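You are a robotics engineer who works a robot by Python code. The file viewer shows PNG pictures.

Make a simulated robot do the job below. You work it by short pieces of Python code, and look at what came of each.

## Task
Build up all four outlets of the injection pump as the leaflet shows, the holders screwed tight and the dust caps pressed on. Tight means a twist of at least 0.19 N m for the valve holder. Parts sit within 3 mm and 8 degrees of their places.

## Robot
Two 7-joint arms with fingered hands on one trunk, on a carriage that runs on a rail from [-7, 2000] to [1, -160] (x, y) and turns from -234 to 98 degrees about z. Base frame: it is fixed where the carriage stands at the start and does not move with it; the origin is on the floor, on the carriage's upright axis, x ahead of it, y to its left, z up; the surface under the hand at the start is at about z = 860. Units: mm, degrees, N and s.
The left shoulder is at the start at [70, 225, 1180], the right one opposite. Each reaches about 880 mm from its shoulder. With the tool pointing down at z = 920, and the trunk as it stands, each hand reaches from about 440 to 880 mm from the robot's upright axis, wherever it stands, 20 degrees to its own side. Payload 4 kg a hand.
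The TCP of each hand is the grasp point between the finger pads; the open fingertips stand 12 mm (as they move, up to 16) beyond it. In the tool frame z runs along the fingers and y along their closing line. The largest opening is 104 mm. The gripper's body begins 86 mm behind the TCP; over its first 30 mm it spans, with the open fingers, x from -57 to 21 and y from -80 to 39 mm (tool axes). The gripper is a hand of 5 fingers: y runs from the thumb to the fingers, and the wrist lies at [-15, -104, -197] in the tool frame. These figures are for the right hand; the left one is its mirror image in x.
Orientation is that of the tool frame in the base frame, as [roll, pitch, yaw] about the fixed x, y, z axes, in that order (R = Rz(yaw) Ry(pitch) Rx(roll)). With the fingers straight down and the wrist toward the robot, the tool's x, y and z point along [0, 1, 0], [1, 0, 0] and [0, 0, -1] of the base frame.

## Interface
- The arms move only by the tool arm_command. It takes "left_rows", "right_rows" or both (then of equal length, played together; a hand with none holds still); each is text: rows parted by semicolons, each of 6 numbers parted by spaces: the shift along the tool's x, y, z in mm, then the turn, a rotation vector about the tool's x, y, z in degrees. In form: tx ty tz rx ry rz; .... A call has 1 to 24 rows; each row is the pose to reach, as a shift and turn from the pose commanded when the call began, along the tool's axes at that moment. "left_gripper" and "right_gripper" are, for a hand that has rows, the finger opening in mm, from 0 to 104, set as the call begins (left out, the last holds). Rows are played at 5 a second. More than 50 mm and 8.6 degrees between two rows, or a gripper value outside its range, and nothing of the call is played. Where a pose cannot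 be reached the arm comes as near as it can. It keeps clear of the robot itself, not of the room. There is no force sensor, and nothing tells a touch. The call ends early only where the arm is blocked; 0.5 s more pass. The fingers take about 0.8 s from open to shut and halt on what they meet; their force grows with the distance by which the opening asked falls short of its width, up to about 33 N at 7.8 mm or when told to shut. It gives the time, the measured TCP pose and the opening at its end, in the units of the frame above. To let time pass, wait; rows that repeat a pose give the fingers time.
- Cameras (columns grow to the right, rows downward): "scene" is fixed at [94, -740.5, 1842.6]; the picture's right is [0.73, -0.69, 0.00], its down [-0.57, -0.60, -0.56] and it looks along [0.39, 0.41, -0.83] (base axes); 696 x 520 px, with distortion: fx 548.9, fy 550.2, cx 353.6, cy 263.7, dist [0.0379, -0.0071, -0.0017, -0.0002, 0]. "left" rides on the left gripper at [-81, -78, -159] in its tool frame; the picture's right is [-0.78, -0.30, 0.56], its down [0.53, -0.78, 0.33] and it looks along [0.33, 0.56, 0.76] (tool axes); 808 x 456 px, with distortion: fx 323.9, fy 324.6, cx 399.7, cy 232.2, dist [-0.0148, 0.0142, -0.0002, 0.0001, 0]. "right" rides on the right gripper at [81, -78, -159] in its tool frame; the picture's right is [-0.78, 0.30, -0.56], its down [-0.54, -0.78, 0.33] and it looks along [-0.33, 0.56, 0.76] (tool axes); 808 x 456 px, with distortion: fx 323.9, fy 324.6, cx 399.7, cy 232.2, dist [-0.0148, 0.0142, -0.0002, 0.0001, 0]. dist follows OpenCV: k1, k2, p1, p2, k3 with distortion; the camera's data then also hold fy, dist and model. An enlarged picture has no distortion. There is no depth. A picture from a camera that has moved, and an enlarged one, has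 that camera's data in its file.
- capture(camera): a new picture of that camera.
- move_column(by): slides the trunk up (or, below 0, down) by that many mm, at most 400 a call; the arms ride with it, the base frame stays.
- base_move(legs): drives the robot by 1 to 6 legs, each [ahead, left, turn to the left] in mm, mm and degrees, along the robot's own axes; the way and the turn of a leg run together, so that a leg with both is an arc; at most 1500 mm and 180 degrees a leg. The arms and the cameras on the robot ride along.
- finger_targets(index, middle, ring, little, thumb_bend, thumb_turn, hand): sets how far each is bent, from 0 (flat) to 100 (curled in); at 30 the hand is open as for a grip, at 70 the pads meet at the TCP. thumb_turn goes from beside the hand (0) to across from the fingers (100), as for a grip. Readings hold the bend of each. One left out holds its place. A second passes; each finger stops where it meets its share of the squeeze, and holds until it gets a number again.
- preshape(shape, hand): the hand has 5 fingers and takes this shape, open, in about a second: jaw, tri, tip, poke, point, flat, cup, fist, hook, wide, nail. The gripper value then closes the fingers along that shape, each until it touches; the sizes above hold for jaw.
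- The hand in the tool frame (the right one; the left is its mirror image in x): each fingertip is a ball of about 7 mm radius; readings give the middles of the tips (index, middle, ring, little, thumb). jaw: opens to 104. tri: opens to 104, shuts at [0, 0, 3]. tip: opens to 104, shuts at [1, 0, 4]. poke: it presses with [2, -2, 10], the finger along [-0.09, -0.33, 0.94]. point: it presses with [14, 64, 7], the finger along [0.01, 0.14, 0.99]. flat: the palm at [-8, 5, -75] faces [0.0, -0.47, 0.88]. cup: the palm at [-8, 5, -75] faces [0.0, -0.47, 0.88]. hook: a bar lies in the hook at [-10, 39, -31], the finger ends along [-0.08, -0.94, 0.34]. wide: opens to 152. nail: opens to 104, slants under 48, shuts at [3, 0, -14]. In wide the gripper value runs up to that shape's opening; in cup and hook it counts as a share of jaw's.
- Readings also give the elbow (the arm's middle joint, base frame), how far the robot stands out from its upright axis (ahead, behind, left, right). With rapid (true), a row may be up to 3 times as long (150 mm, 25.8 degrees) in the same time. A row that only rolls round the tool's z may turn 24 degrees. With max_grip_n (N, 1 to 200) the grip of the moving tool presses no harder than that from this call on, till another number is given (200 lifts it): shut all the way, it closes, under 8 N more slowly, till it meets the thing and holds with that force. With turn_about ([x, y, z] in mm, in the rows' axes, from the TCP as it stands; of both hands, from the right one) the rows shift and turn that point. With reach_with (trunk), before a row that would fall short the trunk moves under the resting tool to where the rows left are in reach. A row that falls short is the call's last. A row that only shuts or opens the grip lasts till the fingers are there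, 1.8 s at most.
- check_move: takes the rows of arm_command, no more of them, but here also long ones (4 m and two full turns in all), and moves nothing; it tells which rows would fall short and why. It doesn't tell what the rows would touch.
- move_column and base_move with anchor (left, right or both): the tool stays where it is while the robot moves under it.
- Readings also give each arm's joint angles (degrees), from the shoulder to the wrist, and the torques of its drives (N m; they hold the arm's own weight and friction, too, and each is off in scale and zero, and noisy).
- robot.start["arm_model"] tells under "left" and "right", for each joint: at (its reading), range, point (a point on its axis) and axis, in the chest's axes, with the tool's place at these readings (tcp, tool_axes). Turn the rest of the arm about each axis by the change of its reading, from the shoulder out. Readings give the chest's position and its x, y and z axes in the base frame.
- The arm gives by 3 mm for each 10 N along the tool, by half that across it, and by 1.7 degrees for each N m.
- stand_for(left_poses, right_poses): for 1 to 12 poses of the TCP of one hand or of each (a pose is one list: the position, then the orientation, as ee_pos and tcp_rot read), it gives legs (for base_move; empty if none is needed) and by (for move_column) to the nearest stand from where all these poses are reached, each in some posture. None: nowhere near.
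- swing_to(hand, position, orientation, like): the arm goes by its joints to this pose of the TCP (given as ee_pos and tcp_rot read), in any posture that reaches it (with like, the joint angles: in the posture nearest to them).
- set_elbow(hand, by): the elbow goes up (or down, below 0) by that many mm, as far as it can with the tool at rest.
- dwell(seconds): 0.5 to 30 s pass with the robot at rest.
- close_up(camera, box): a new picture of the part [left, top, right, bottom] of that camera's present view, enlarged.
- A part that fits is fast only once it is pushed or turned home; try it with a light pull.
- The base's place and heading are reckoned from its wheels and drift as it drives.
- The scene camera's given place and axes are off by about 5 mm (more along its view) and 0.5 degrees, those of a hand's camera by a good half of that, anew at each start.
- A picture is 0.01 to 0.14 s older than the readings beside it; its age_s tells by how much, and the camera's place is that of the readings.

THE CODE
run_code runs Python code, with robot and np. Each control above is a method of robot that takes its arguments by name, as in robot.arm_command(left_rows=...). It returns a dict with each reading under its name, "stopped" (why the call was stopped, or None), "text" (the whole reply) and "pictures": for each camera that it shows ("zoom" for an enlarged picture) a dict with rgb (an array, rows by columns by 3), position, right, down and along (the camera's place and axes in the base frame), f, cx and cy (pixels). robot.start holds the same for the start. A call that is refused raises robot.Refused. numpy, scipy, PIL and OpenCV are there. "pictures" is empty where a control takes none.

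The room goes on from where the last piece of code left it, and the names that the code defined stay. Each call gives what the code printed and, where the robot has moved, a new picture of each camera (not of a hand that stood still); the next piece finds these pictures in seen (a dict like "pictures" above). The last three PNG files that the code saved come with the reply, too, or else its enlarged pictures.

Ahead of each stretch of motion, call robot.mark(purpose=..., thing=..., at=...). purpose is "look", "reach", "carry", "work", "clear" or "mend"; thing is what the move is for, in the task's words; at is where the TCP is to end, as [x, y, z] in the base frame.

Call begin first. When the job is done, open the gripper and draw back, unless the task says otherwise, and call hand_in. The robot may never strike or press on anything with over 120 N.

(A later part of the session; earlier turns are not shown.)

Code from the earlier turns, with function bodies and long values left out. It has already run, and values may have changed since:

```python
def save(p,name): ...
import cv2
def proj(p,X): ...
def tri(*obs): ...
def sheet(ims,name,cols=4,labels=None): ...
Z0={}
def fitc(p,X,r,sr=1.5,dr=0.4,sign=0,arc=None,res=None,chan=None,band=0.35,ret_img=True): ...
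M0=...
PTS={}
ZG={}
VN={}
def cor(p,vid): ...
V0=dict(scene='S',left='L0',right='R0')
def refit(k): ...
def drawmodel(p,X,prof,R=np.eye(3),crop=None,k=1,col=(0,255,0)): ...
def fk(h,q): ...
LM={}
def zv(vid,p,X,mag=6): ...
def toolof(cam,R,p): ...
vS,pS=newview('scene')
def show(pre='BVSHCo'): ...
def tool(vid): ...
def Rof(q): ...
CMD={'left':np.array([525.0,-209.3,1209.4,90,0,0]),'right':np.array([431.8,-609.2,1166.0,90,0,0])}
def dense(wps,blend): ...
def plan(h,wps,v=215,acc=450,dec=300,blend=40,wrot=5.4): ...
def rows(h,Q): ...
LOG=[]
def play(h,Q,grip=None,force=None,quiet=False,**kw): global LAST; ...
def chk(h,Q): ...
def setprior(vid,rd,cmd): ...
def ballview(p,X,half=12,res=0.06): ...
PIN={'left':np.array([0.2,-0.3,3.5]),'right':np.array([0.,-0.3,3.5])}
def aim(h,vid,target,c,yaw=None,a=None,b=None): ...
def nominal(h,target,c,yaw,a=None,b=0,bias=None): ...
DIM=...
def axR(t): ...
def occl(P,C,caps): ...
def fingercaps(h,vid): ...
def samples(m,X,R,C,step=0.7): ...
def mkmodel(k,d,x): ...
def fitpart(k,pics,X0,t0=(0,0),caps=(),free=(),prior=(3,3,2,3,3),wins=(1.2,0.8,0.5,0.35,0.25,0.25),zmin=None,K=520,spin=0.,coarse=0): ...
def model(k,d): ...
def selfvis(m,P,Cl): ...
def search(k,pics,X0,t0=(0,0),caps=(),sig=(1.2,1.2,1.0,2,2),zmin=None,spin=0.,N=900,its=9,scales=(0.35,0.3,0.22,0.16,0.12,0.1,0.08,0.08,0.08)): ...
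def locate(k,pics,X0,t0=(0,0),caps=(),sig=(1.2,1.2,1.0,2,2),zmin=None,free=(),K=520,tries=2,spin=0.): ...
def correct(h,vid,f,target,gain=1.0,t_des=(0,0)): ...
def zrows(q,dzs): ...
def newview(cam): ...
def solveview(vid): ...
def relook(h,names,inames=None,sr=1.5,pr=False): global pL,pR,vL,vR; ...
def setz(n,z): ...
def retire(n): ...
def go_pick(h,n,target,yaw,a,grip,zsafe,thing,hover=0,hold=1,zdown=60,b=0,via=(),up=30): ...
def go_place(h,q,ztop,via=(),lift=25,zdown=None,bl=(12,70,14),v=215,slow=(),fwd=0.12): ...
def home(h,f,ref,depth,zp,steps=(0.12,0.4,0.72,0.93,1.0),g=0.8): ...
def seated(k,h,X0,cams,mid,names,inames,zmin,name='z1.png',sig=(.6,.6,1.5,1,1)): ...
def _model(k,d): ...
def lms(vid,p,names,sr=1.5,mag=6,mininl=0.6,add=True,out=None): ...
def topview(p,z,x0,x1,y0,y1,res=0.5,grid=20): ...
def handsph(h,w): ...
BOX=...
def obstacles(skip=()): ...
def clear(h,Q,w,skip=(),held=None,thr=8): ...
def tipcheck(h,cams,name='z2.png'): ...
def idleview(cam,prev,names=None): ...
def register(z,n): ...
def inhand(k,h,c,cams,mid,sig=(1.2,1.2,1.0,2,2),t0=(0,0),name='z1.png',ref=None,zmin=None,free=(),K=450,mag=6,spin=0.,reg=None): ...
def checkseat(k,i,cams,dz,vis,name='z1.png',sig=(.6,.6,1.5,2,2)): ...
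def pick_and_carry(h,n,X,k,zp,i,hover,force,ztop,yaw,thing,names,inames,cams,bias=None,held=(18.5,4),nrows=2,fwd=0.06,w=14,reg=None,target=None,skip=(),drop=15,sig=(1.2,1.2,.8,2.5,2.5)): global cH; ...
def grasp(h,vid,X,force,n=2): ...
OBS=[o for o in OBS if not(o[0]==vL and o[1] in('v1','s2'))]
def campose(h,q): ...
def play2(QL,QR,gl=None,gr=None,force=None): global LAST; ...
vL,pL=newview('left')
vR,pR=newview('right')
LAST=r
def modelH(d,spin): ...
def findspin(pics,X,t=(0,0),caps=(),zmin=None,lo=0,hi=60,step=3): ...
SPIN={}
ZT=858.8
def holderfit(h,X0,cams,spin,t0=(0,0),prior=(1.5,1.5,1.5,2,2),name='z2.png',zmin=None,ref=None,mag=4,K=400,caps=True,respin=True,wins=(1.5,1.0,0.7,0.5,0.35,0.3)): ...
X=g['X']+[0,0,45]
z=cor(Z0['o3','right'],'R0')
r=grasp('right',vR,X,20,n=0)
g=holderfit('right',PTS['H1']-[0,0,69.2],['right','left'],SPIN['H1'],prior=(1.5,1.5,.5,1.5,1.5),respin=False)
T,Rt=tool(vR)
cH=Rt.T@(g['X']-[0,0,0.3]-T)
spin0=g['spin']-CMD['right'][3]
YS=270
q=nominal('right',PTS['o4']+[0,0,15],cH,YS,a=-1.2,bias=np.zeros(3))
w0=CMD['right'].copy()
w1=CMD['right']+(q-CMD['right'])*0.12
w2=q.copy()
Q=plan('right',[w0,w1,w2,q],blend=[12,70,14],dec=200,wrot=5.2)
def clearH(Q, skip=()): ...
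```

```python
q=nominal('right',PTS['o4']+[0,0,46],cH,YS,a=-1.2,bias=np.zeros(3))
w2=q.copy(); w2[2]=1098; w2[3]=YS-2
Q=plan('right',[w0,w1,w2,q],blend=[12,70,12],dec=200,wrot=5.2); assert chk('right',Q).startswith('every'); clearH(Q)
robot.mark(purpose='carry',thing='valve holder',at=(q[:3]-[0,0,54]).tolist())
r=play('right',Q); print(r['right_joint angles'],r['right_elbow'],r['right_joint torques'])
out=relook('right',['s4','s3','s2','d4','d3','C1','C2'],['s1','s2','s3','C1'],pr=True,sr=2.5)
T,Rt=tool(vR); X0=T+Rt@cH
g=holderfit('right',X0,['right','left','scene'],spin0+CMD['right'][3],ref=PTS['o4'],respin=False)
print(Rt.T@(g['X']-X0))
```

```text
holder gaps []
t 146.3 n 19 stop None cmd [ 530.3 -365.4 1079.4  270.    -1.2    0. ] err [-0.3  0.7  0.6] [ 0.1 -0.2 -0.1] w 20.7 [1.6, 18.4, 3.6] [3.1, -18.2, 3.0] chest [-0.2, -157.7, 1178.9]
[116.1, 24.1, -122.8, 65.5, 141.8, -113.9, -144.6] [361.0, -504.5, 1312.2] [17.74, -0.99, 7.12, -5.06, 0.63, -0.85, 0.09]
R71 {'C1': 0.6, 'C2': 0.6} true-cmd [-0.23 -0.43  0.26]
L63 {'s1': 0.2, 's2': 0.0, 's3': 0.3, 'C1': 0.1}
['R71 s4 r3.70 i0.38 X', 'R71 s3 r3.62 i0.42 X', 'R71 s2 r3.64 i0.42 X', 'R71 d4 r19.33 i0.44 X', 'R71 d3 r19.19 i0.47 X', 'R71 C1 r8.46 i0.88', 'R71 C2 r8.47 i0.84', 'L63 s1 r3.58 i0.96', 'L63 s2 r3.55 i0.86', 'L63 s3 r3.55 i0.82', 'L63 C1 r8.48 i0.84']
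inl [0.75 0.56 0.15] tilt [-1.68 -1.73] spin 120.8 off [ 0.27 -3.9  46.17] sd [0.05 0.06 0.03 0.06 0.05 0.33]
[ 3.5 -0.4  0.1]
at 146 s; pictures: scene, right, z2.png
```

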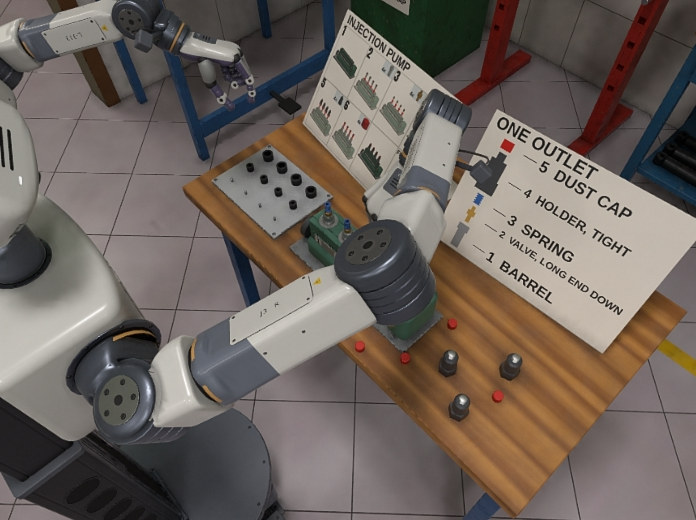

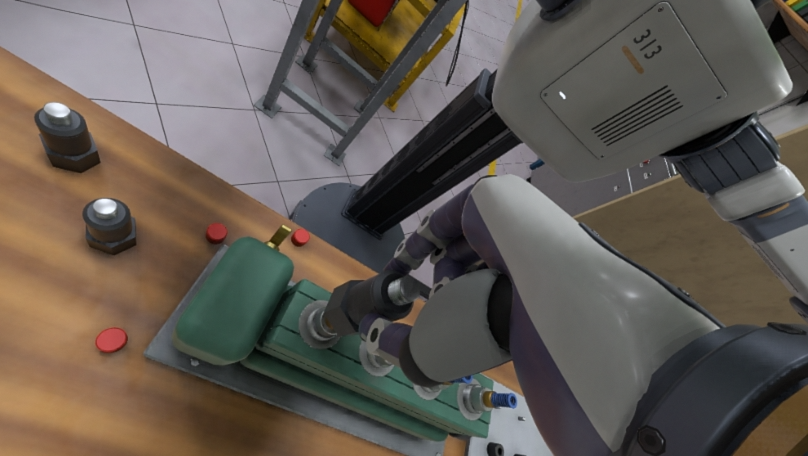

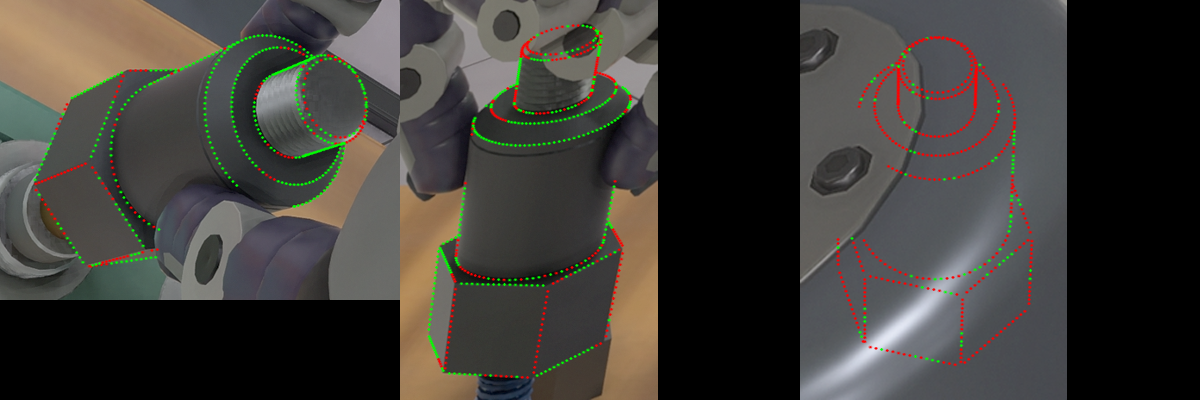

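```python
out=([],[]); lms(vR,pR,['s1','d1','C3'],sr=2,out=out); print(out[1],solveview(vR),tool(vR)[0]-CMD['right'][:3])
g=holderfit('right',g['X'],['right','left'],g['spin'],t0=g['t'],ref=PTS['o4'],respin=True,K=600,mag=5)
T,Rt=tool(vR); print('foot',Rt.T@(g['X']-T),'pinch',Rt.T@(g['X']+axR(g['t'])@[0,0,45]-T),LAST['right_bend'],LAST['right_fingertips'])
ims=[]
for k in (0,4):
    Xf=T+Rt@np.array(LAST['right_fingertips'][k])
    for vid,p,m in ((vR,pR,6),(vL,pL,6)):
        im,ex,ey=ballview(zv(vid,p,Xf,m),Xf); ims.append(cv2.resize(im,(300,300))); print(k,vid,'right in tool',(Rt.T@ex).round(2).tolist(),'down',(Rt.T@ey).round(2).tolist())
sheet(ims,'z1.png',4)
```

```text
['R71 s1 r3.62 i0.93', 'R71 d1 r19.14 i0.62', 'R71 C3 r8.46 i1.00'] {'C1': 0.3, 'C2': 0.4, 's1': 0.0, 'd1': 0.1, 'C3': 0.5} [-0.2 -0.5  0.4]
inl [0.85 0.65] tilt [-1.58 -1.73] spin -0.7 off [ 0.23 -3.8  46.16] sd [0.04 0.05 0.02 0.05 0.04 0.14]
foot [ 3.2 -2.7 49.6] pinch [ 1.9 -0.5  4.6] [61.0, 100.0, 100.0, 100.0, 61.0, 100.0] [[1.6, 18.4, 3.6], [-8.9, -2.4, -59.2], [-24.2, -5.5, -64.9], [-37.0, -6.0, -71.0], [3.1, -18.2, 3.0]]
0 R71 right in tool [-0.78, 0.3, -0.55] down [-0.49, -0.84, 0.24]
0 L63 right in tool [0.3, 0.95, -0.12] down [-0.36, 0.23, 0.9]
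4 R71 right in tool [-0.8, 0.33, -0.5] down [-0.43, -0.9, 0.1]
4 L63 right in tool [0.34, 0.94, -0.07] down [-0.36, 0.2, 0.91]
at 146 s; pictures: z2.png, z1.png
```

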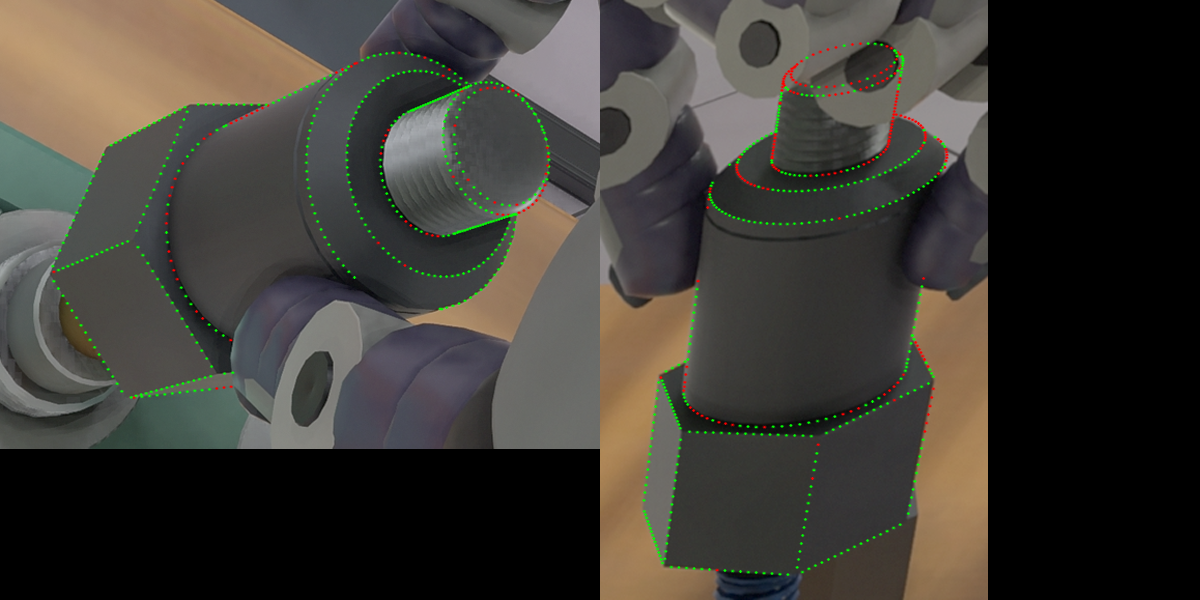

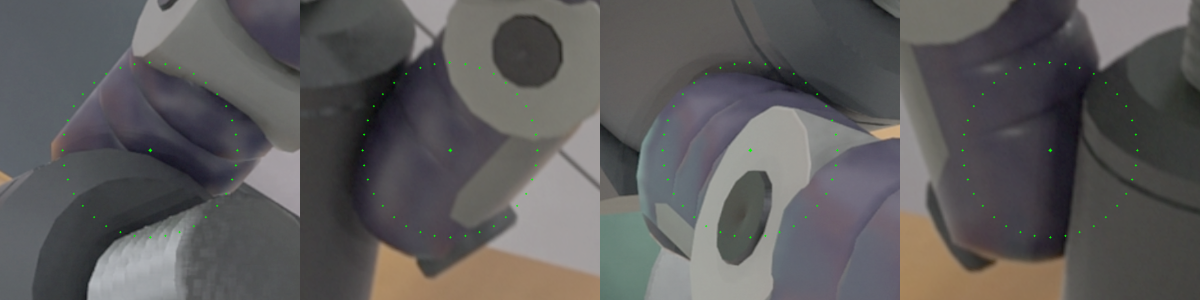

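```python
q,cH=correct('right',vR,g,PTS['o4']); print(q,cH); spin0=g['spin']-CMD['right'][3]
Q=zrows(q,[45.5,43,35,23,12,5.5,3]); Q[0]=(Q[0]+CMD['right'])/2+[0,0,0,0,0,0]; Q[0,2]=CMD['right'][2]
print(chk('right',Q)[:100])
r=play('right',Q); print(r['right_joint angles'],r['right_elbow'],r['right_joint torques'])
out=relook('right',['d4','C1','C2','C3','s1'],['s1','s2','d3','C1'],pr=True,sr=2)
T,Rt=tool(vR); X0=T+Rt@cH
g=holderfit('right',X0,['right','left'],spin0+CMD['right'][3],ref=PTS['o4'],respin=False,mag=5,K=500)
print(Rt.T@(g['X']-X0))
```

```text
[ 531.5 -363.  1033.4  270.    -2.9   -1.6] [ 3.2 -2.7 49.6]
every row is in reach
right fingertips at the last pose, as now bent (base frame): [[513.0, -363.0, 
t 148.1 n 7 stop None cmd [ 531.5 -363.  1036.4  270.    -2.9   -1.6] err [ 0.5  1.6 -1.8] [ 0.  -0.2 -0.1] w 20.7 [1.6, 18.4, 3.6] [2.3, -18.8, 3.3] chest [0.0, -157.7, 1178.5]
[111.5, 24.1, -123.2, 64.9, 141.0, -111.0, -146.5] [371.3, -503.5, 1284.2] [18.26, -0.76, 6.89, -4.56, 0.65, -0.9, 0.05]
R72 {'C1': 0.3, 'C2': 0.3, 'C3': 0.8} true-cmd [ 0.69 -0.38 -0.51]
L73 {'s1': 0.1, 's2': 0.1, 'C1': 0.0}
['R72 d4 r19.14 i0.36 X', 'R72 C1 r8.50 i0.72', 'R72 C2 r8.46 i0.79', 'R72 C3 r8.46 i1.00', 'R72 s1 r3.70 i0.41 X', 'L73 s1 r3.59 i0.99', 'L73 s2 r3.57 i0.92', 'L73 d3 r19.46 i0.47 X', 'L73 C1 r8.49 i0.86']
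inl [0.87 0.64] tilt [0.65 0.11] spin -0.2 off [0.83 1.41 2.33] sd [0.04 0.05 0.03 0.05 0.04 0.15]
[-1.3  0.1 -0.2]
at 148 s; pictures: scene, right, z2.png
```

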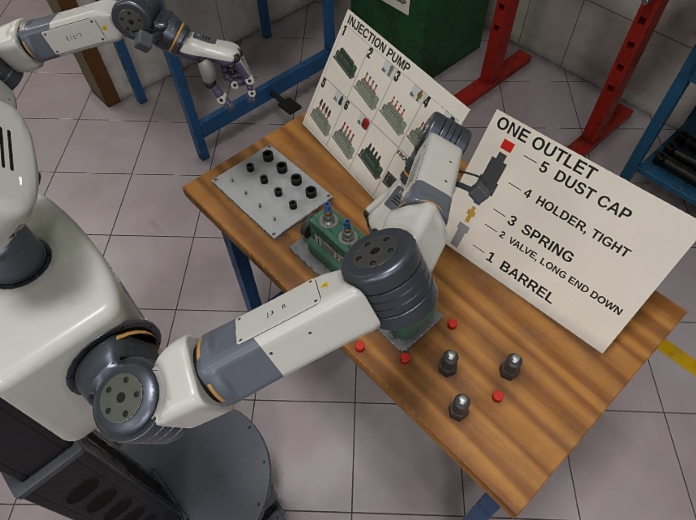

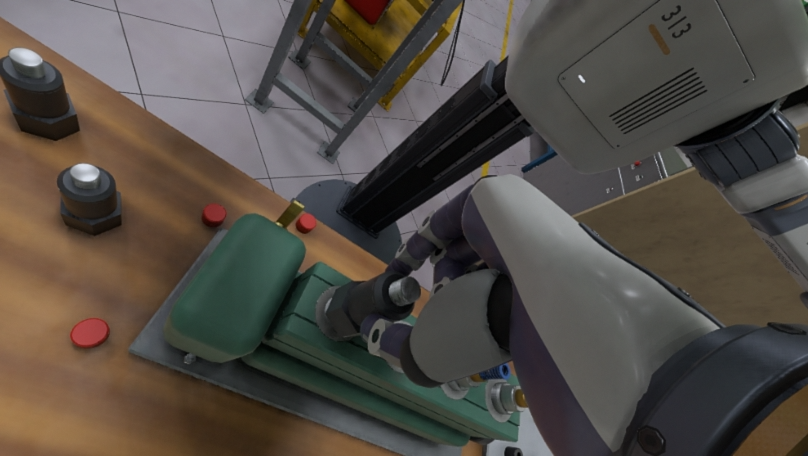

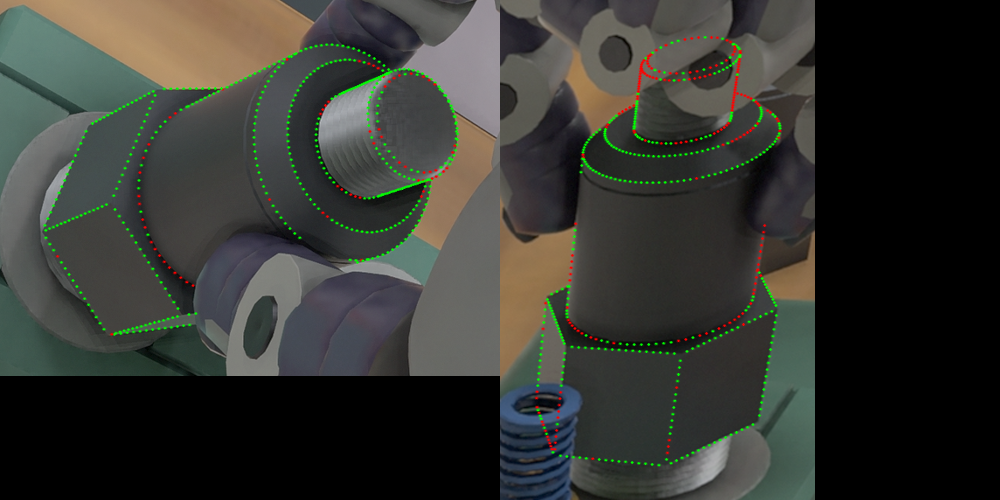

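```python
q,cH=correct('right',vR,g,PTS['o4'],gain=0); print(q,cH); spin0=g['spin']-CMD['right'][3]
r=play('right',zrows(q,[2,1,-0.5,-2.5,-5])); print(r['right_joint torques'])
out=relook('right',['C1','C2','C3'],['s1','s2','C1'],sr=2)
T,Rt=tool(vR); X0=T+Rt@cH
g=holderfit('right',X0,['right','left'],spin0+CMD['right'][3],ref=PTS['o4'],respin=False,mag=5,K=500,prior=(1,1,2.5,1.5,1.5))
print(Rt.T@(g['X']-X0))
```

```text
[ 530.7 -364.4 1034.   270.    -2.9   -1.6] [ 1.9 -2.6 49.3]
t 149.4 n 5 stop None cmd [ 530.7 -364.4 1029.   270.    -2.9   -1.6] err [1.2 0.4 1.4] [ 0.  -0.2 -0.1] w 20.6 [1.6, 18.4, 3.6] [-0.7, -18.7, 3.6] chest [0.0, -157.5, 1178.5]
[16.91, -0.59, 6.8, -4.87, 0.44, -0.77, 0.03]
R74 {'C1': 0.1, 'C2': 0.2, 'C3': 1.0} true-cmd [ 0.41 -0.68  1.01]
L75 {'s1': 0.1, 's2': 0.1, 'C1': 0.0}
inl [0.85 0.55] tilt [0.05 0.04] spin 2.3 off [-0.09  0.09 -3.28] sd [0.04 0.05 0.03 0.05 0.04 0.16]
[-0.4 -0.2 -0.2]
at 149 s; pictures: scene, right, z2.png
```

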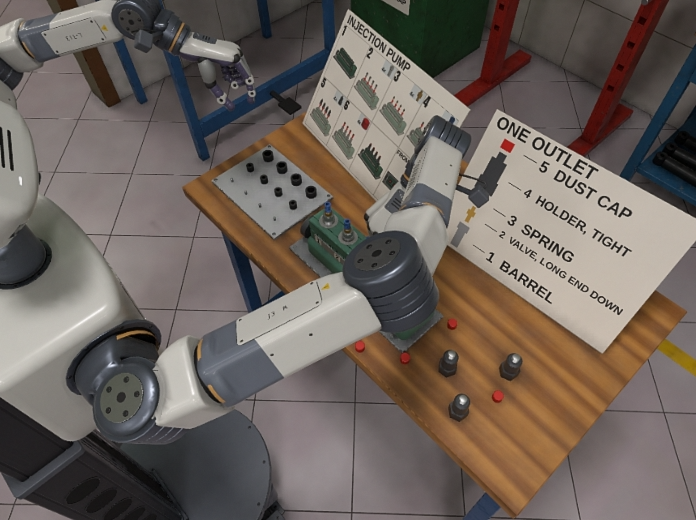

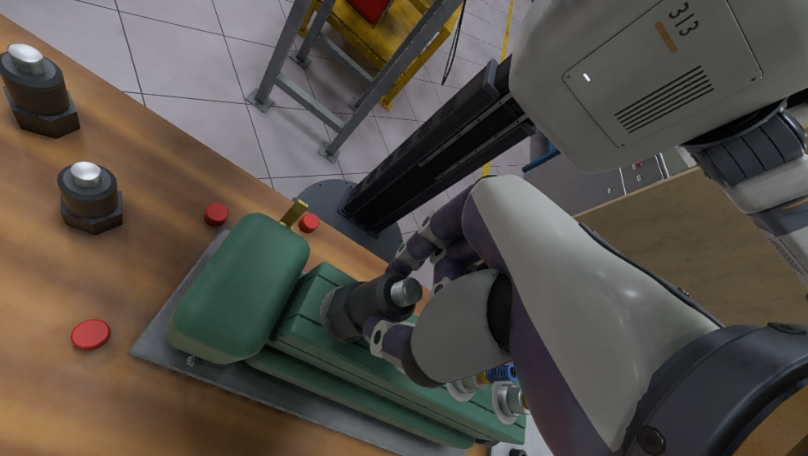

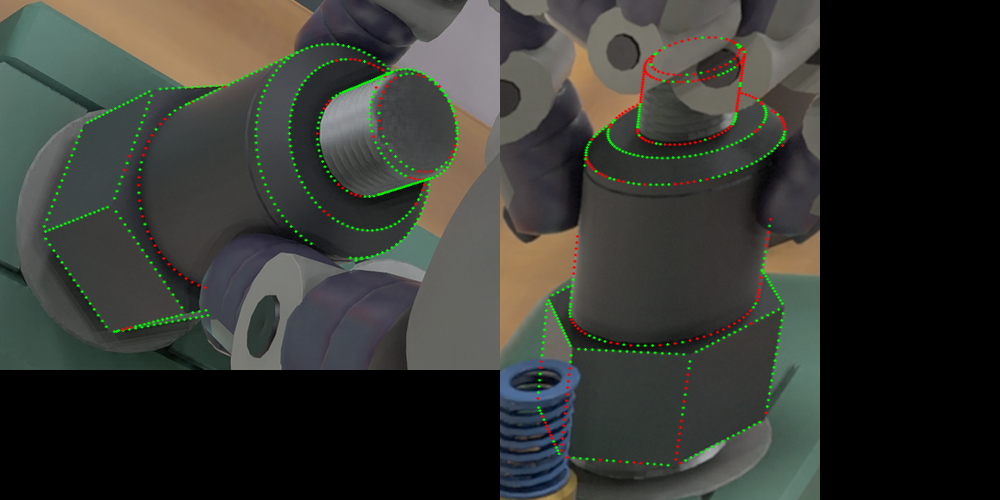

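```python
T,Rt=tool(vR); cP=Rt.T@(g['X']+axR(g['t'])@[0,0,45]-T); print(cP)
def screwrows(axis,dyaw,dz,step=8.4,ease=True):
    q0=CMD['right'].copy(); n=int(np.ceil(abs(dyaw)/step))+(1 if ease else 0)
    w=np.ones(n); 
    if ease: w[0]=0.5; w[-1]=0.5
    s=np.cumsum(w)/w.sum(); Q=[]
    e0=q0[:2]-(axis[:2]-(Rof(q0)@cP)[:2])
    for k,u in enumerate(s):
        q=q0.copy(); q[3]+=dyaw*u; q[2]+=dz*u; q[:2]=axis[:2]-(Rof(q)@cP)[:2]+e0*max(0,1-(k+1)/4); Q.append(q)
    return np.array(Q)
HL=[]
def screwlook(i,names,cams=('right','left'),spin=None,name='z2.png'):
    global g
    relook('right',names,['s1','C1'] if 'left' in cams else None,sr=2)
    X0=PTS['o%d'%i].copy(); X0[2]=g['X'][2]-1
    g=holderfit('right',X0,list(cams),spin,ref=PTS['o%d'%i],respin=True,mag=5,K=420,prior=(.3,.3,2.0,.3,.3),name=name)
    T,Rt=tool(vR); print('yaw',CMD['right'][3],'read',LAST['right_tcp_rot'],'spin-yaw %.1f'%((g['spin']-CMD['right'][3])%60),'foot in tool',Rt.T@(g['X']-T),'tq',LAST['right_joint torques'],LAST['right_joint angles'],LAST['right_elbow'])
    HL.append((i,CMD['right'][3],g['spin'],g['X'][2]-PTS['o%d'%i][2]))
print('spin-yaw %.1f'%((g['spin']-270)%60))
Q=screwrows(PTS['o4'],-90,-0.8); assert chk('right',Q).startswith('every')
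robot.mark(purpose='work',thing='valve holder',at=Q[-1,:3].tolist())
r=play('right',Q)
screwlook(4,['C1','C2','C3','s3','s2','d3'])
```

```text
[ 0.3 -0.7  4.2]
spin-yaw 32.3
t 152.2 n 12 stop None cmd [ 531.9 -364.9 1028.2  180.    -2.9   -1.6] err [0.7 2.2 0.8] [-0.1 -0.   0. ] w 21.1 [1.5, 17.0, 3.5] [-0.7, -18.7, 3.6] chest [0.5, -157.0, 1181.1]
R76 {'C1': 9.8, 's3': 0.1, 's2': 9.4} true-cmd [-0.31  0.95  0.65]
L77 {'s1': 0.1, 'C1': 0.1}
inl [0.87 0.4 ] tilt [ 0.1  -0.26] spin 34.1 off [-0.42  0.6  -4.15] sd [0.04 0.05 0.05 0.05 0.05 0.19]
yaw 180.0 read [177.2, 1.6, 180.0] spin-yaw 34.1 foot in tool [ 1.7 -3.1 48.8] tq [13.83, -3.33, 8.69, -3.09, 0.83, 0.29, 0.06] [112.8, 54.1, -115.3, 93.1, 138.4, -61.4, -66.7] [269.5, -648.5, 1256.7]
at 152 s; pictures: scene, right, z2.png
```

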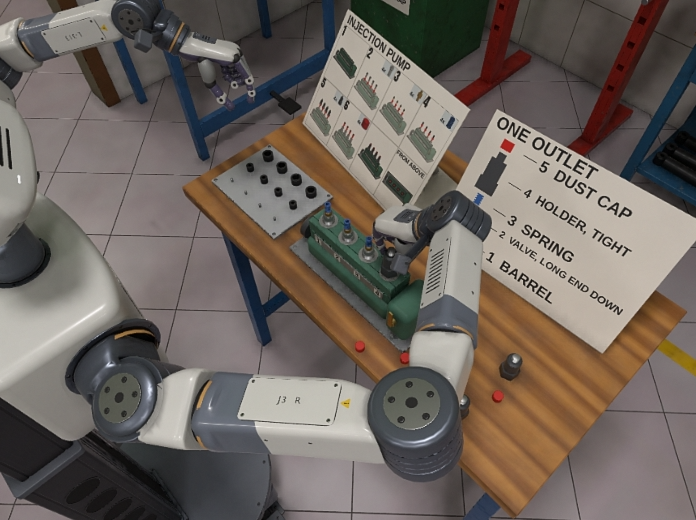

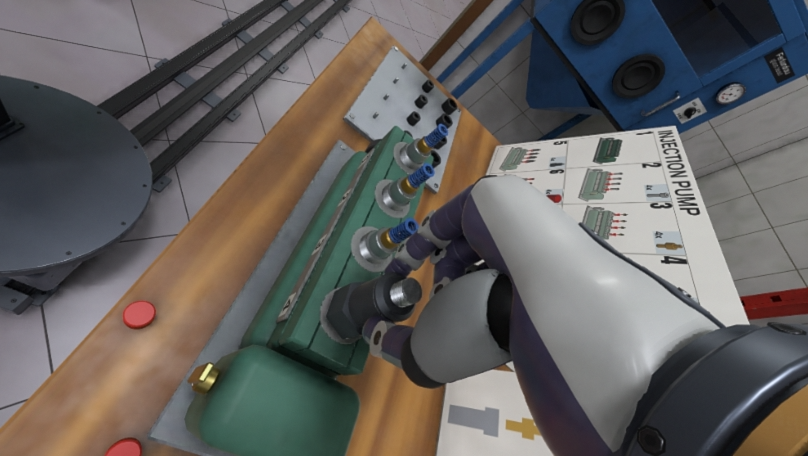

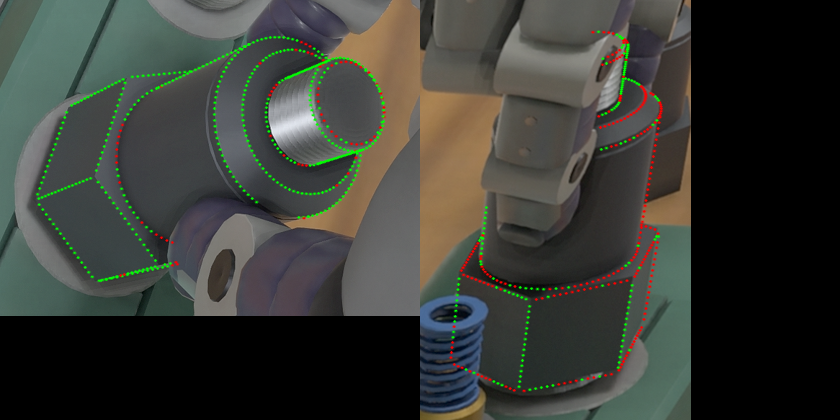

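```python
OBS=[o for o in OBS if not(o[0]==vR and o[1]=='s3')]; VN[vR]*=0; print(solveview(vR),tool(vR)[0]-CMD['right'][:3])
X0=PTS['o4']-[0,0,4.3]
g=holderfit('right',X0,['right','left','scene'],g['spin'],ref=PTS['o4'],respin=False,mag=5,K=420,prior=(.2,.2,1.5,.2,.2))
```

```text
{'C1': 12.2, 's2': 0.8} [-1.   1.4  0.7]
inl [0.41 0.75 0.76] tilt [ 0.18 -0.01] spin 35.2 off [-0.1   0.2  -3.81] sd [0.03 0.05 0.04 0.06 0.04 0.17]
at 152 s; pictures: z2.png
```

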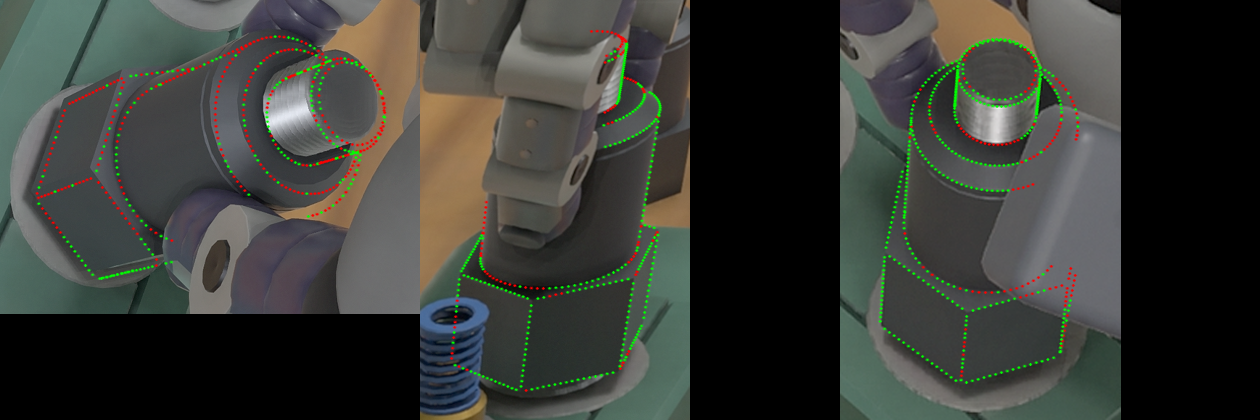

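```python
def screwlook(i,dz=-1,name='z2.png',cams=('left','scene','right')):
    global g,vL,pL,vR,pR
    vL,pL=idleview('left',vL); lms(vL,pL,['s1','s2','C1','d1'],sr=1.0); e=solveview(vL)
    vR,pR=newview('right')
    X0=PTS['o%d'%i].copy(); X0[2]=g['X'][2]+dz
    g=holderfit('right',X0,[c for c in cams if c!='right'],0,ref=PTS['o%d'%i],respin=True,K=380,prior=(.2,.2,2.0,.2,.2),name=name)
    print(e,'yaw',CMD['right'][3],'read',LAST['right_tcp_rot'],'spin-yaw %.1f'%((g['spin']-CMD['right'][3])%60),'tq',LAST['right_joint torques'],LAST['right_joint angles'],LAST['right_elbow'])
    HL.append((i,CMD['right'][3],g['spin'],g['X'][2]-PTS['o%d'%i][2]))
Q=screwrows(PTS['o4'],-190,-0.9); print(len(Q)); assert chk('right',Q).startswith('every')
clear('right',Q,28,skip=('out4',),thr=12)
r=play('right',Q)
screwlook(4)
```

```text
24
Traceback (most recent call last):
  File "code90", line 10, in <module>
    Q=screwrows(PTS['o4'],-190,-0.9); print(len(Q)); assert chk('right',Q).startswith('every')
                                                            ~~~~~~~~~~~~~~~~~~~~~~~~~^^^^^^^^^
AssertionError
at 152 s; pictures: scene
```

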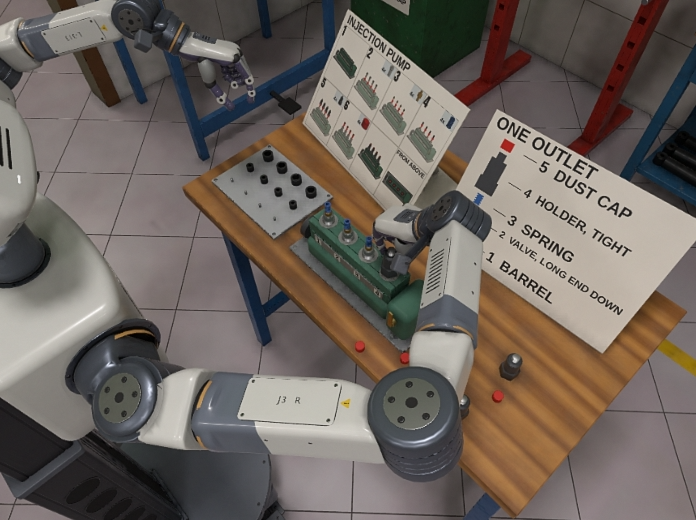

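```python
print(chk('right',Q)[:700])
for d in (-180,-170,-160,-150):
    Q=screwrows(PTS['o4'],d,-0.9); print(d,len(Q),chk('right',Q)[:150])
```

```text
right hand would fall short: row 23, 24 (row 23: joint 6, 7 at its end (1 is at the shoulder); short by 2.0 mm and 49.0 degrees; another posture of the arm reaches the last pose; with reach_with the robot looks for a place from which the rows are in reach)
right fingertips at the last pose, as now bent (base frame): [[529.0, -382.0, 1024.0], [525.0, -359.0, 1086.0], [510.0, -353.0, 1092.0], [499.0, -350.0, 1099.0], [535.0, -347.0, 1023.0]]
-180 23 every row is in reach
right fingertips at the last pose, as now bent (base frame): [[532.0, -383.0, 1024.0], [524.0, -360.0, 1086.0], [508.0, -357.0, 
-170 22 every row is in reach
right fingertips at the last pose, as now bent (base frame): [[535.0, -382.0, 1024.0], [523.0, -362.0, 1086.0], [507.0, -361.0, 
-160 21 every row is in reach
right fingertips at the last pose, as now bent (base frame): [[538.0, -381.0, 1024.0], [523.0, -363.0, 1086.0], [507.0, -365.0, 
-150 19 every row is in reach
right fingertips at the last pose, as now bent (base frame): [[541.0, -380.0, 1024.0], [523.0, -365.0, 1086.0], [507.0, -370.0,
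at 152 s; pictures: scene
```

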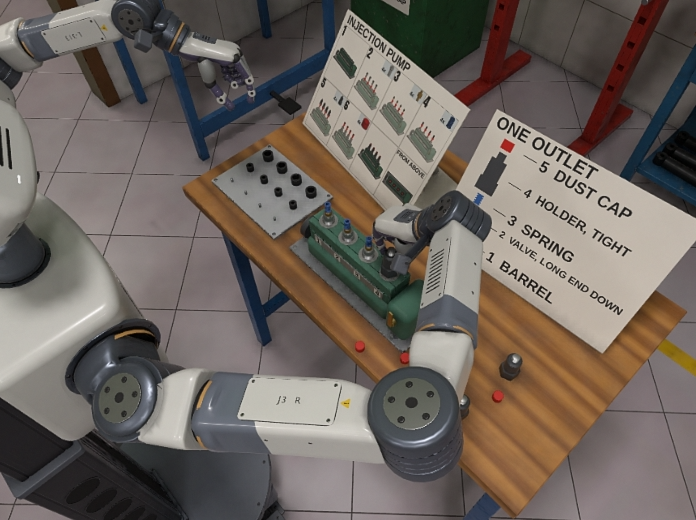

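```python
Q=screwrows(PTS['o4'],-160,-0.8)
clear('right',Q,28,skip=('out4',),thr=12)
robot.mark(purpose='work',thing='valve holder',at=Q[-1,:3].tolist())
r=play('right',Q)
screwlook(4)
```

```text
clearance: ['out3-idip 11.1@0.0']
t 156.7 n 21 stop None cmd [ 531.7 -365.8 1027.4   20.    -2.9   -1.6] err [-1.5  0.4  1.8] [ 0.1 -0.2  0.2] w 21.0 [1.5, 17.0, 3.5] [-0.7, -18.7, 3.6] chest [0.5, -156.4, 1180.8]
inl [0.73 0.21] tilt [ 0.03 -0.04] spin 55.0 off [-0.05 -0.16 -4.65] sd [0.05 0.1  0.06 0.11 0.07 0.2 ]
{'s1': 0.3, 's2': 0.2, 'C1': 0.2, 'd1': 0.7} yaw 20.0 read [177.1, 1.3, 20.2] spin-yaw 35.0 tq [13.6, -0.72, 6.69, -4.55, -0.45, -0.58, 0.11] [118.9, 29.3, -119.4, 105.6, 85.3, -101.2, 137.4] [343.3, -536.4, 1320.4]
at 157 s; pictures: scene, right, z2.png
```

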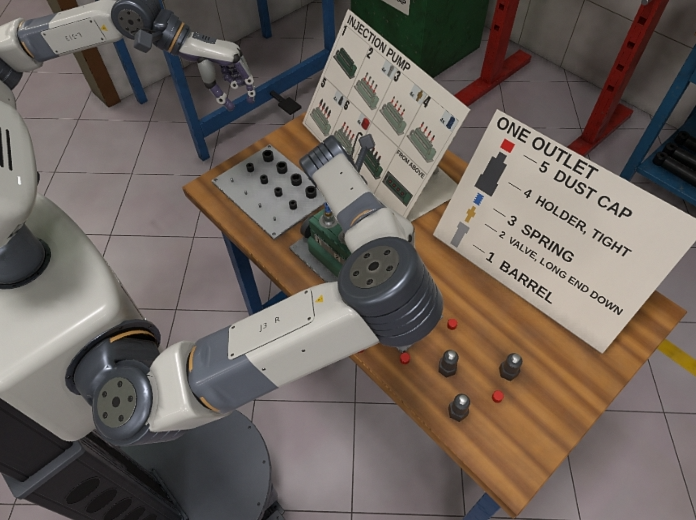

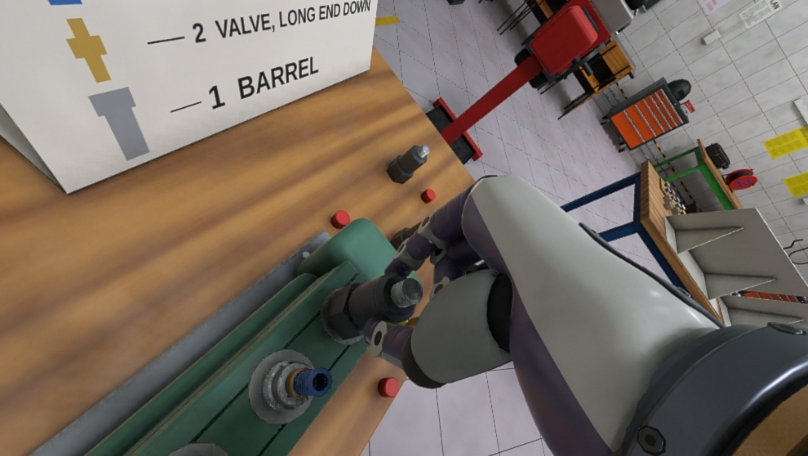

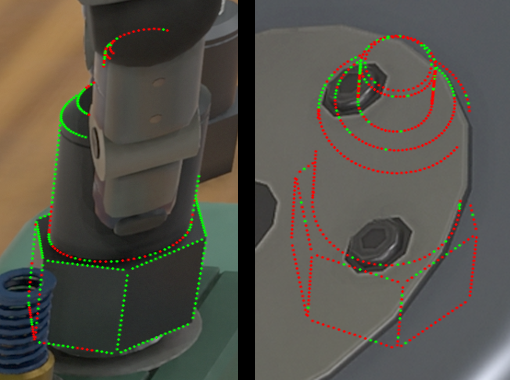

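```python
def backswing(i,zfoot,yaw,step=14.5,lift=14):
    axis=PTS['o%d'%i]; q0=CMD['right'].copy()
    q1=nominal('right',np.r_[axis[:2],zfoot+45],PIN['right'],yaw,a=-1.2,b=0,bias=np.zeros(3))
    n=int(np.ceil(abs(yaw-q0[3])/step))+2; w=np.ones(n); w[0]=w[-1]=0.3; w[1]=w[-2]=0.75; s=np.cumsum(w)/w.sum()
    up=np.ones(n); up[0]=0.6; up[-3:]=[0.9,0.45,0.1]
    Q=[q0]
    for u,l in zip(s,up):
        q=q0+(q1-q0)*u; q[:2]=axis[:2]-(Rof(q)@PIN['right'])[:2]; q[2]+=lift*l; Q.append(q)
    Q.append(q1); return np.array(Q)
PIN['right']=np.array([0.4,-0.8,4.2]); cP=PIN['right'].copy()
Q=backswing(4,g['X'][2],225); print(len(Q),np.diff(Q[:,3]).max()); print(chk('right',Q)[:100]); clear('right',Q,37,skip=('out4',),thr=12)
robot.mark(purpose='reach',thing='valve holder',at=Q[-1,:3].tolist())
r=play('right',Q,grip=37,rapid=True); print(r['right_joint torques'],r['right_joint angles'],r['right_elbow'])
screwlook(4,dz=0)
```

```text
19 13.576158940397363
right hand would fall short: row 16, 17, 18, 19 (row 16: joint 3, 7 at its end (1 is at the shoulder
clearance: ['out3-tdip 11.2@0.0']
t 161.3 n 19 stop None cmd [ 531.5 -364.6 1028.6  225.    -1.2    0. ] err [-0.9 -0.7  0.4] [ 0.1 -0.2  0.2] w 37.9 [0.6, 25.5, 3.6] [-0.4, -27.2, 2.9] chest [-1.0, -157.7, 1176.8]
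[16.2, -1.38, 8.53, -3.06, 0.84, -0.24, 0.0] [101.1, 40.2, -100.7, 73.6, 136.5, -97.0, -100.8] [339.9, -588.7, 1227.5]
inl [0.54 0.86] tilt [-0.01 -0.04] spin 54.1 off [-0.08 -0.01 -4.48] sd [0.04 0.05 0.04 0.06 0.05 0.2 ]
{'s1': 0.3, 's2': 0.2, 'C1': 0.2, 'd1': 0.8} yaw 225.0 read [178.9, 0.2, -134.8] spin-yaw 9.1 tq [16.2, -1.38, 8.53, -3.06, 0.84, -0.24, 0.0] [101.1, 40.2, -100.7, 73.6, 136.5, -97.0, -100.8] [339.9, -588.7, 1227.5]
at 161 s; pictures: scene, right, z2.png
```

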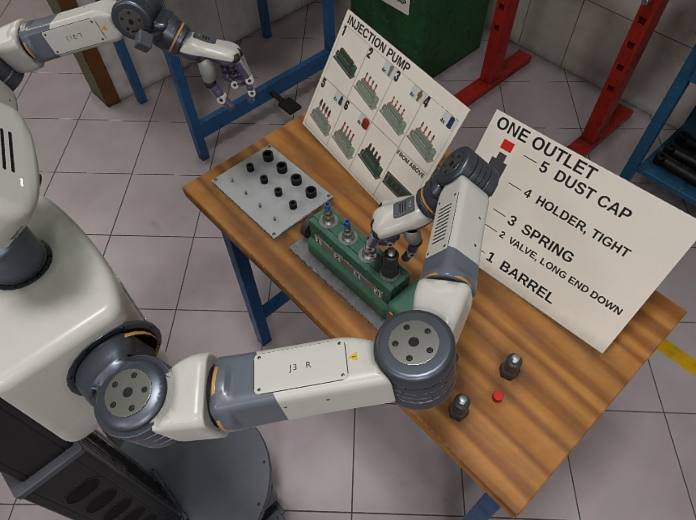

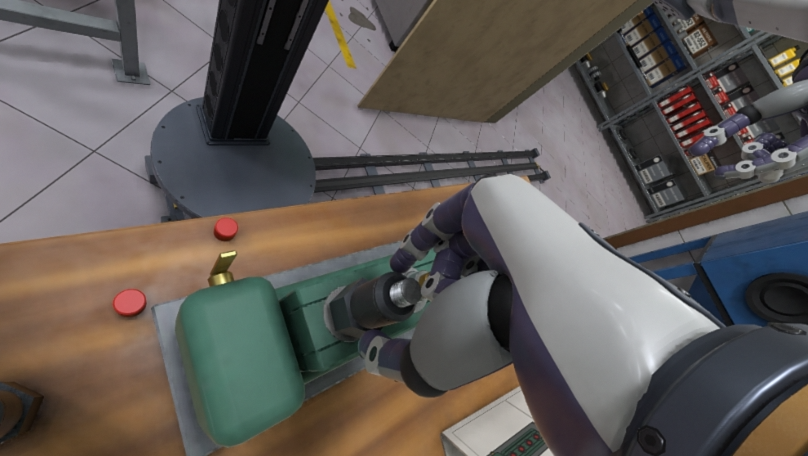

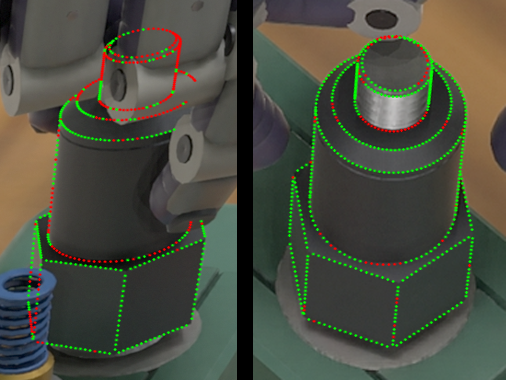

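```python
robot.mark(purpose='work',thing='valve holder',at=CMD['right'][:3].tolist())
r=play('right',[CMD['right']],grip=0,force=20); print(r['right_joint torques'])
Q=screwrows(PTS['o4'],-120,-0.9); t=chk('right',Q); assert t.startswith('every'),t
r=play('right',Q)
screwlook(4,dz=-0.6,cams=('left',))
```

```text
t 162.5 n 1 stop None cmd [ 531.5 -364.6 1028.6  225.    -1.2    0. ] err [ 0.   0.1 -1.7] [ 0.1 -0.1  0.2] w 25.8 [1.5, 18.4, 4.3] [0.1, -18.5, 2.2] chest [-1.0, -157.7, 1176.8]
[16.57, -1.05, 8.37, -3.22, 0.91, -0.79, 0.05]
t 166.2 n 16 stop None cmd [ 532.5 -365.5 1027.7  105.    -1.2    0. ] err [-1.3  0.7 -0.9] [ 0.2 -0.3 -0. ] w 23.6 [7.4, 17.2, 4.7] [-2.1, -17.9, 2.6] chest [-0.5, -156.8, 1178.8]
inl [0.75] tilt [-0.05 -0.09] spin 13.3 off [-0.06 -0.17 -5.05] sd [0.07 0.18 0.14 0.12 0.06 0.25]
{'s1': 0.5, 's2': 0.2, 'C1': 0.2, 'd1': 0.7} yaw 105.0 read [178.5, -0.1, 105.0] spin-yaw 28.3 tq [11.63, -4.58, 8.93, -5.12, -0.9, 0.25, 0.03] [125.4, 57.0, -124.5, 120.4, 72.9, -51.3, 55.4] [238.2, -657.3, 1287.1]
at 166 s; pictures: scene, right, z2.png
```

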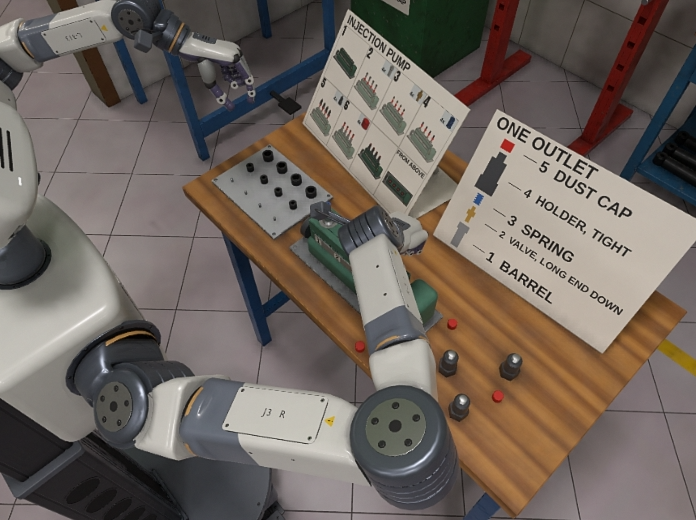

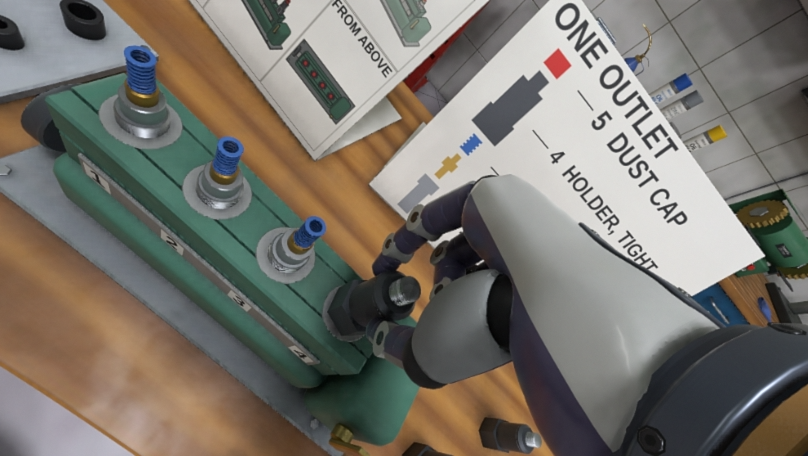

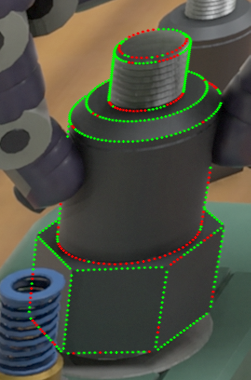

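```python
def wristM(rd):
    q=np.array(rd['right_joint angles']); tq=np.array(rd['right_joint torques']); p,R,pts,ax=fk('right',q)
    M=np.linalg.solve(ax[4:7],tq[4:7]); Mt=R.T@M; rr=np.array([15.,104,201]); rr/=np.linalg.norm(rr)
    return Mt,Mt@rr/rr[2]
with np.printoptions(precision=2):
    for h,c,rd in LOG:
        if h=='right':
            Mt,tau=wristM(rd); print(rd['time'],int(c[3]),Mt,'tau %.2f'%tau,rd['right_joint torques'][4:],rd['right_joint angles'][4:],rd['right_fingertips'][0][0],rd['right_fingertips'][4][0])
tipcheck('right',['right','left'])
```

```text
119.4 190 [-0.89 -0.   -0.01] tau -0.08 [0.85, 0.2, -0.01] [104.1, -78.8, -76.9] 0.8 -0.5
121.0 190 [-0.92  0.08 -0.05] tau -0.07 [0.9, 0.12, 0.01] [104.1, -78.8, -76.9] 0.5 0.1
124.2 140 [-0.8   0.07 -0.09] tau -0.11 [0.01, 0.81, -0.03] [86.4, -65.4, 6.0] 0.5 0.1
125.7 140 [-0.64  0.06  0.03] tau 0.01 [0.0, 0.64, 0.06] [85.6, -64.3, 5.7] 0.5 0.1
126.4 140 [-0.86  0.08 -0.01] tau -0.03 [0.0, 0.86, 0.04] [85.2, -64.0, 5.7] 0.5 0.1
130.2 183 [-0.84  0.    0.05] tau -0.01 [0.78, 0.28, 0.04] [106.9, -76.0, -72.5] 0.0 0.0
131.6 183 [-0.91  0.09 -0.03] tau -0.05 [0.87, 0.19, 0.03] [106.8, -76.0, -72.4] 0.6 -0.3
134.5 145 [-0.75  0.15 -0.15] tau -0.13 [0.3, 0.7, -0.03] [94.7, -65.6, -10.3] 0.6 -0.3
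136.1 145 [-0.81  0.12 -0.09] tau -0.09 [0.27, 0.77, 0.0] [94.0, -64.9, -10.4] 0.6 0.7
136.9 145 [-0.75  0.22 -0.19] tau -0.13 [0.38, 0.68, -0.02] [93.8, -64.5, -10.7] 0.6 0.7
140.5 165 [-0.94  0.08  0.03] tau -0.00 [0.9, 0.24, 0.07] [106.3, -76.7, -72.1] -0.5 -0.5
142.0 165 [-1.06  0.09 -0.05] tau -0.09 [1.01, 0.23, 0.01] [106.3, -76.8, -72.1] -0.2 0.0
146.3 270 [-1.12 -0.03  0.13] tau 0.04 [0.63, -0.85, 0.09] [141.8, -113.9, -144.6] 1.6 3.1
148.1 270 [-1.15 -0.05  0.1 ] tau -0.01 [0.65, -0.9, 0.05] [141.0, -111.0, -146.5] 1.6 2.3
149.4 270 [-0.91  0.04  0.01] tau -0.04 [0.44, -0.77, 0.03] [140.5, -110.5, -146.5] 1.6 -0.7
152.2 180 [-0.95  0.11 -0.01] tau -0.02 [0.83, 0.29, 0.06] [138.4, -61.4, -66.7] 1.5 -0.7
156.7 20 [-0.72  0.01  0.13] tau 0.08 [-0.45, -0.58, 0.11] [85.3, -101.2, 137.4] 1.5 -0.7
161.3 225 [-0.88  0.06 -0.05] tau -0.08 [0.84, -0.24, 0.0] [136.5, -97.0, -100.8] 0.6 -0.4
162.5 225 [-1.05  0.51 -0.33] tau -0.14 [0.91, -0.79, 0.05] [136.5, -96.9, -100.6] 1.5 0.1
166.2 105 [-1.11 -0.35  0.3 ] tau 0.04 [-0.9, 0.25, 0.03] [72.9, -51.3, 55.4] 7.4 -2.1
at 166 s; pictures: z2.png
```

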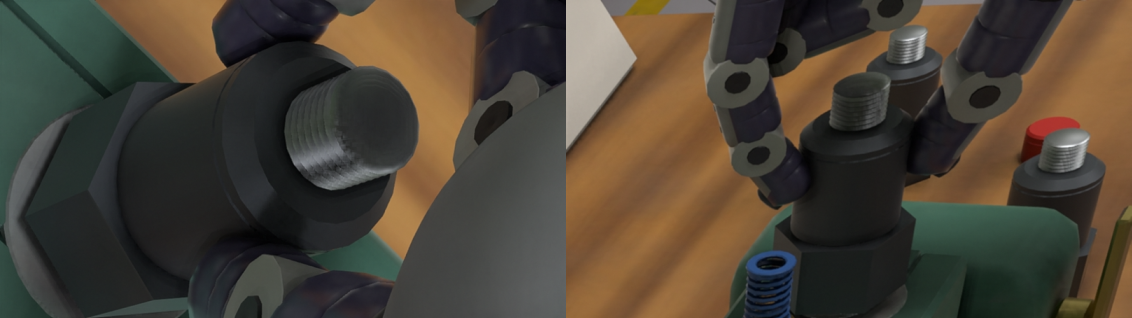

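```python
q=CMD['right'].copy(); q[2]+=54; q[3]=135
w=CMD['right'].copy(); w[2]+=22; w[3]+=5
Q=np.vstack([CMD['right'],plan('right',[w,q],blend=10)]); t=chk('right',Q); assert t.startswith('every'),t
robot.mark(purpose='reach',thing='valve holder',at=[float(q[0]),float(q[1]),1030.])
r=play('right',Q,grip=38)
r=robot.preshape(shape='tri',hand='right'); LAST=r; print(r['right_fingertips'],r['right_bend'])
screwlook(4,dz=0,cams=('left',))
```

```text
t 168.9 n 8 stop None cmd [ 532.5 -365.5 1081.7  135.    -1.2    0. ] err [-0.2 -0.7  1.2] [0.1 0.  0.1] w 38.4 [-0.4, 25.9, 4.1] [-0.4, -27.9, 2.4] chest [0.5, -156.4, 1180.3]
[[8.5, 56.3, 4.4], [-9.4, 53.5, 3.7], [-24.7, -6.1, -55.2], [-36.8, -7.9, -62.1], [0.4, -59.3, 1.9]] [31.0, 34.0, 95.0, 96.0, 33.0, 97.0]
inl [0.8] tilt [-0.07 -0.1 ] spin 55.8 off [-0.1  -0.17 -5.08] sd [0.07 0.18 0.14 0.12 0.06 0.24]
{'s1': 0.3, 's2': 0.1, 'C1': 0.3, 'd1': 0.7} yaw 135.0 read [178.7, 0.0, 135.1] spin-yaw 40.8 tq [11.24, -5.33, 8.91, -3.99, 0.14, 0.78, 0.03] [124.4, 60.1, -115.8, 109.7, 106.6, -50.7, 0.6] [223.4, -669.5, 1276.3]
at 170 s; pictures: scene, right, z2.png
```

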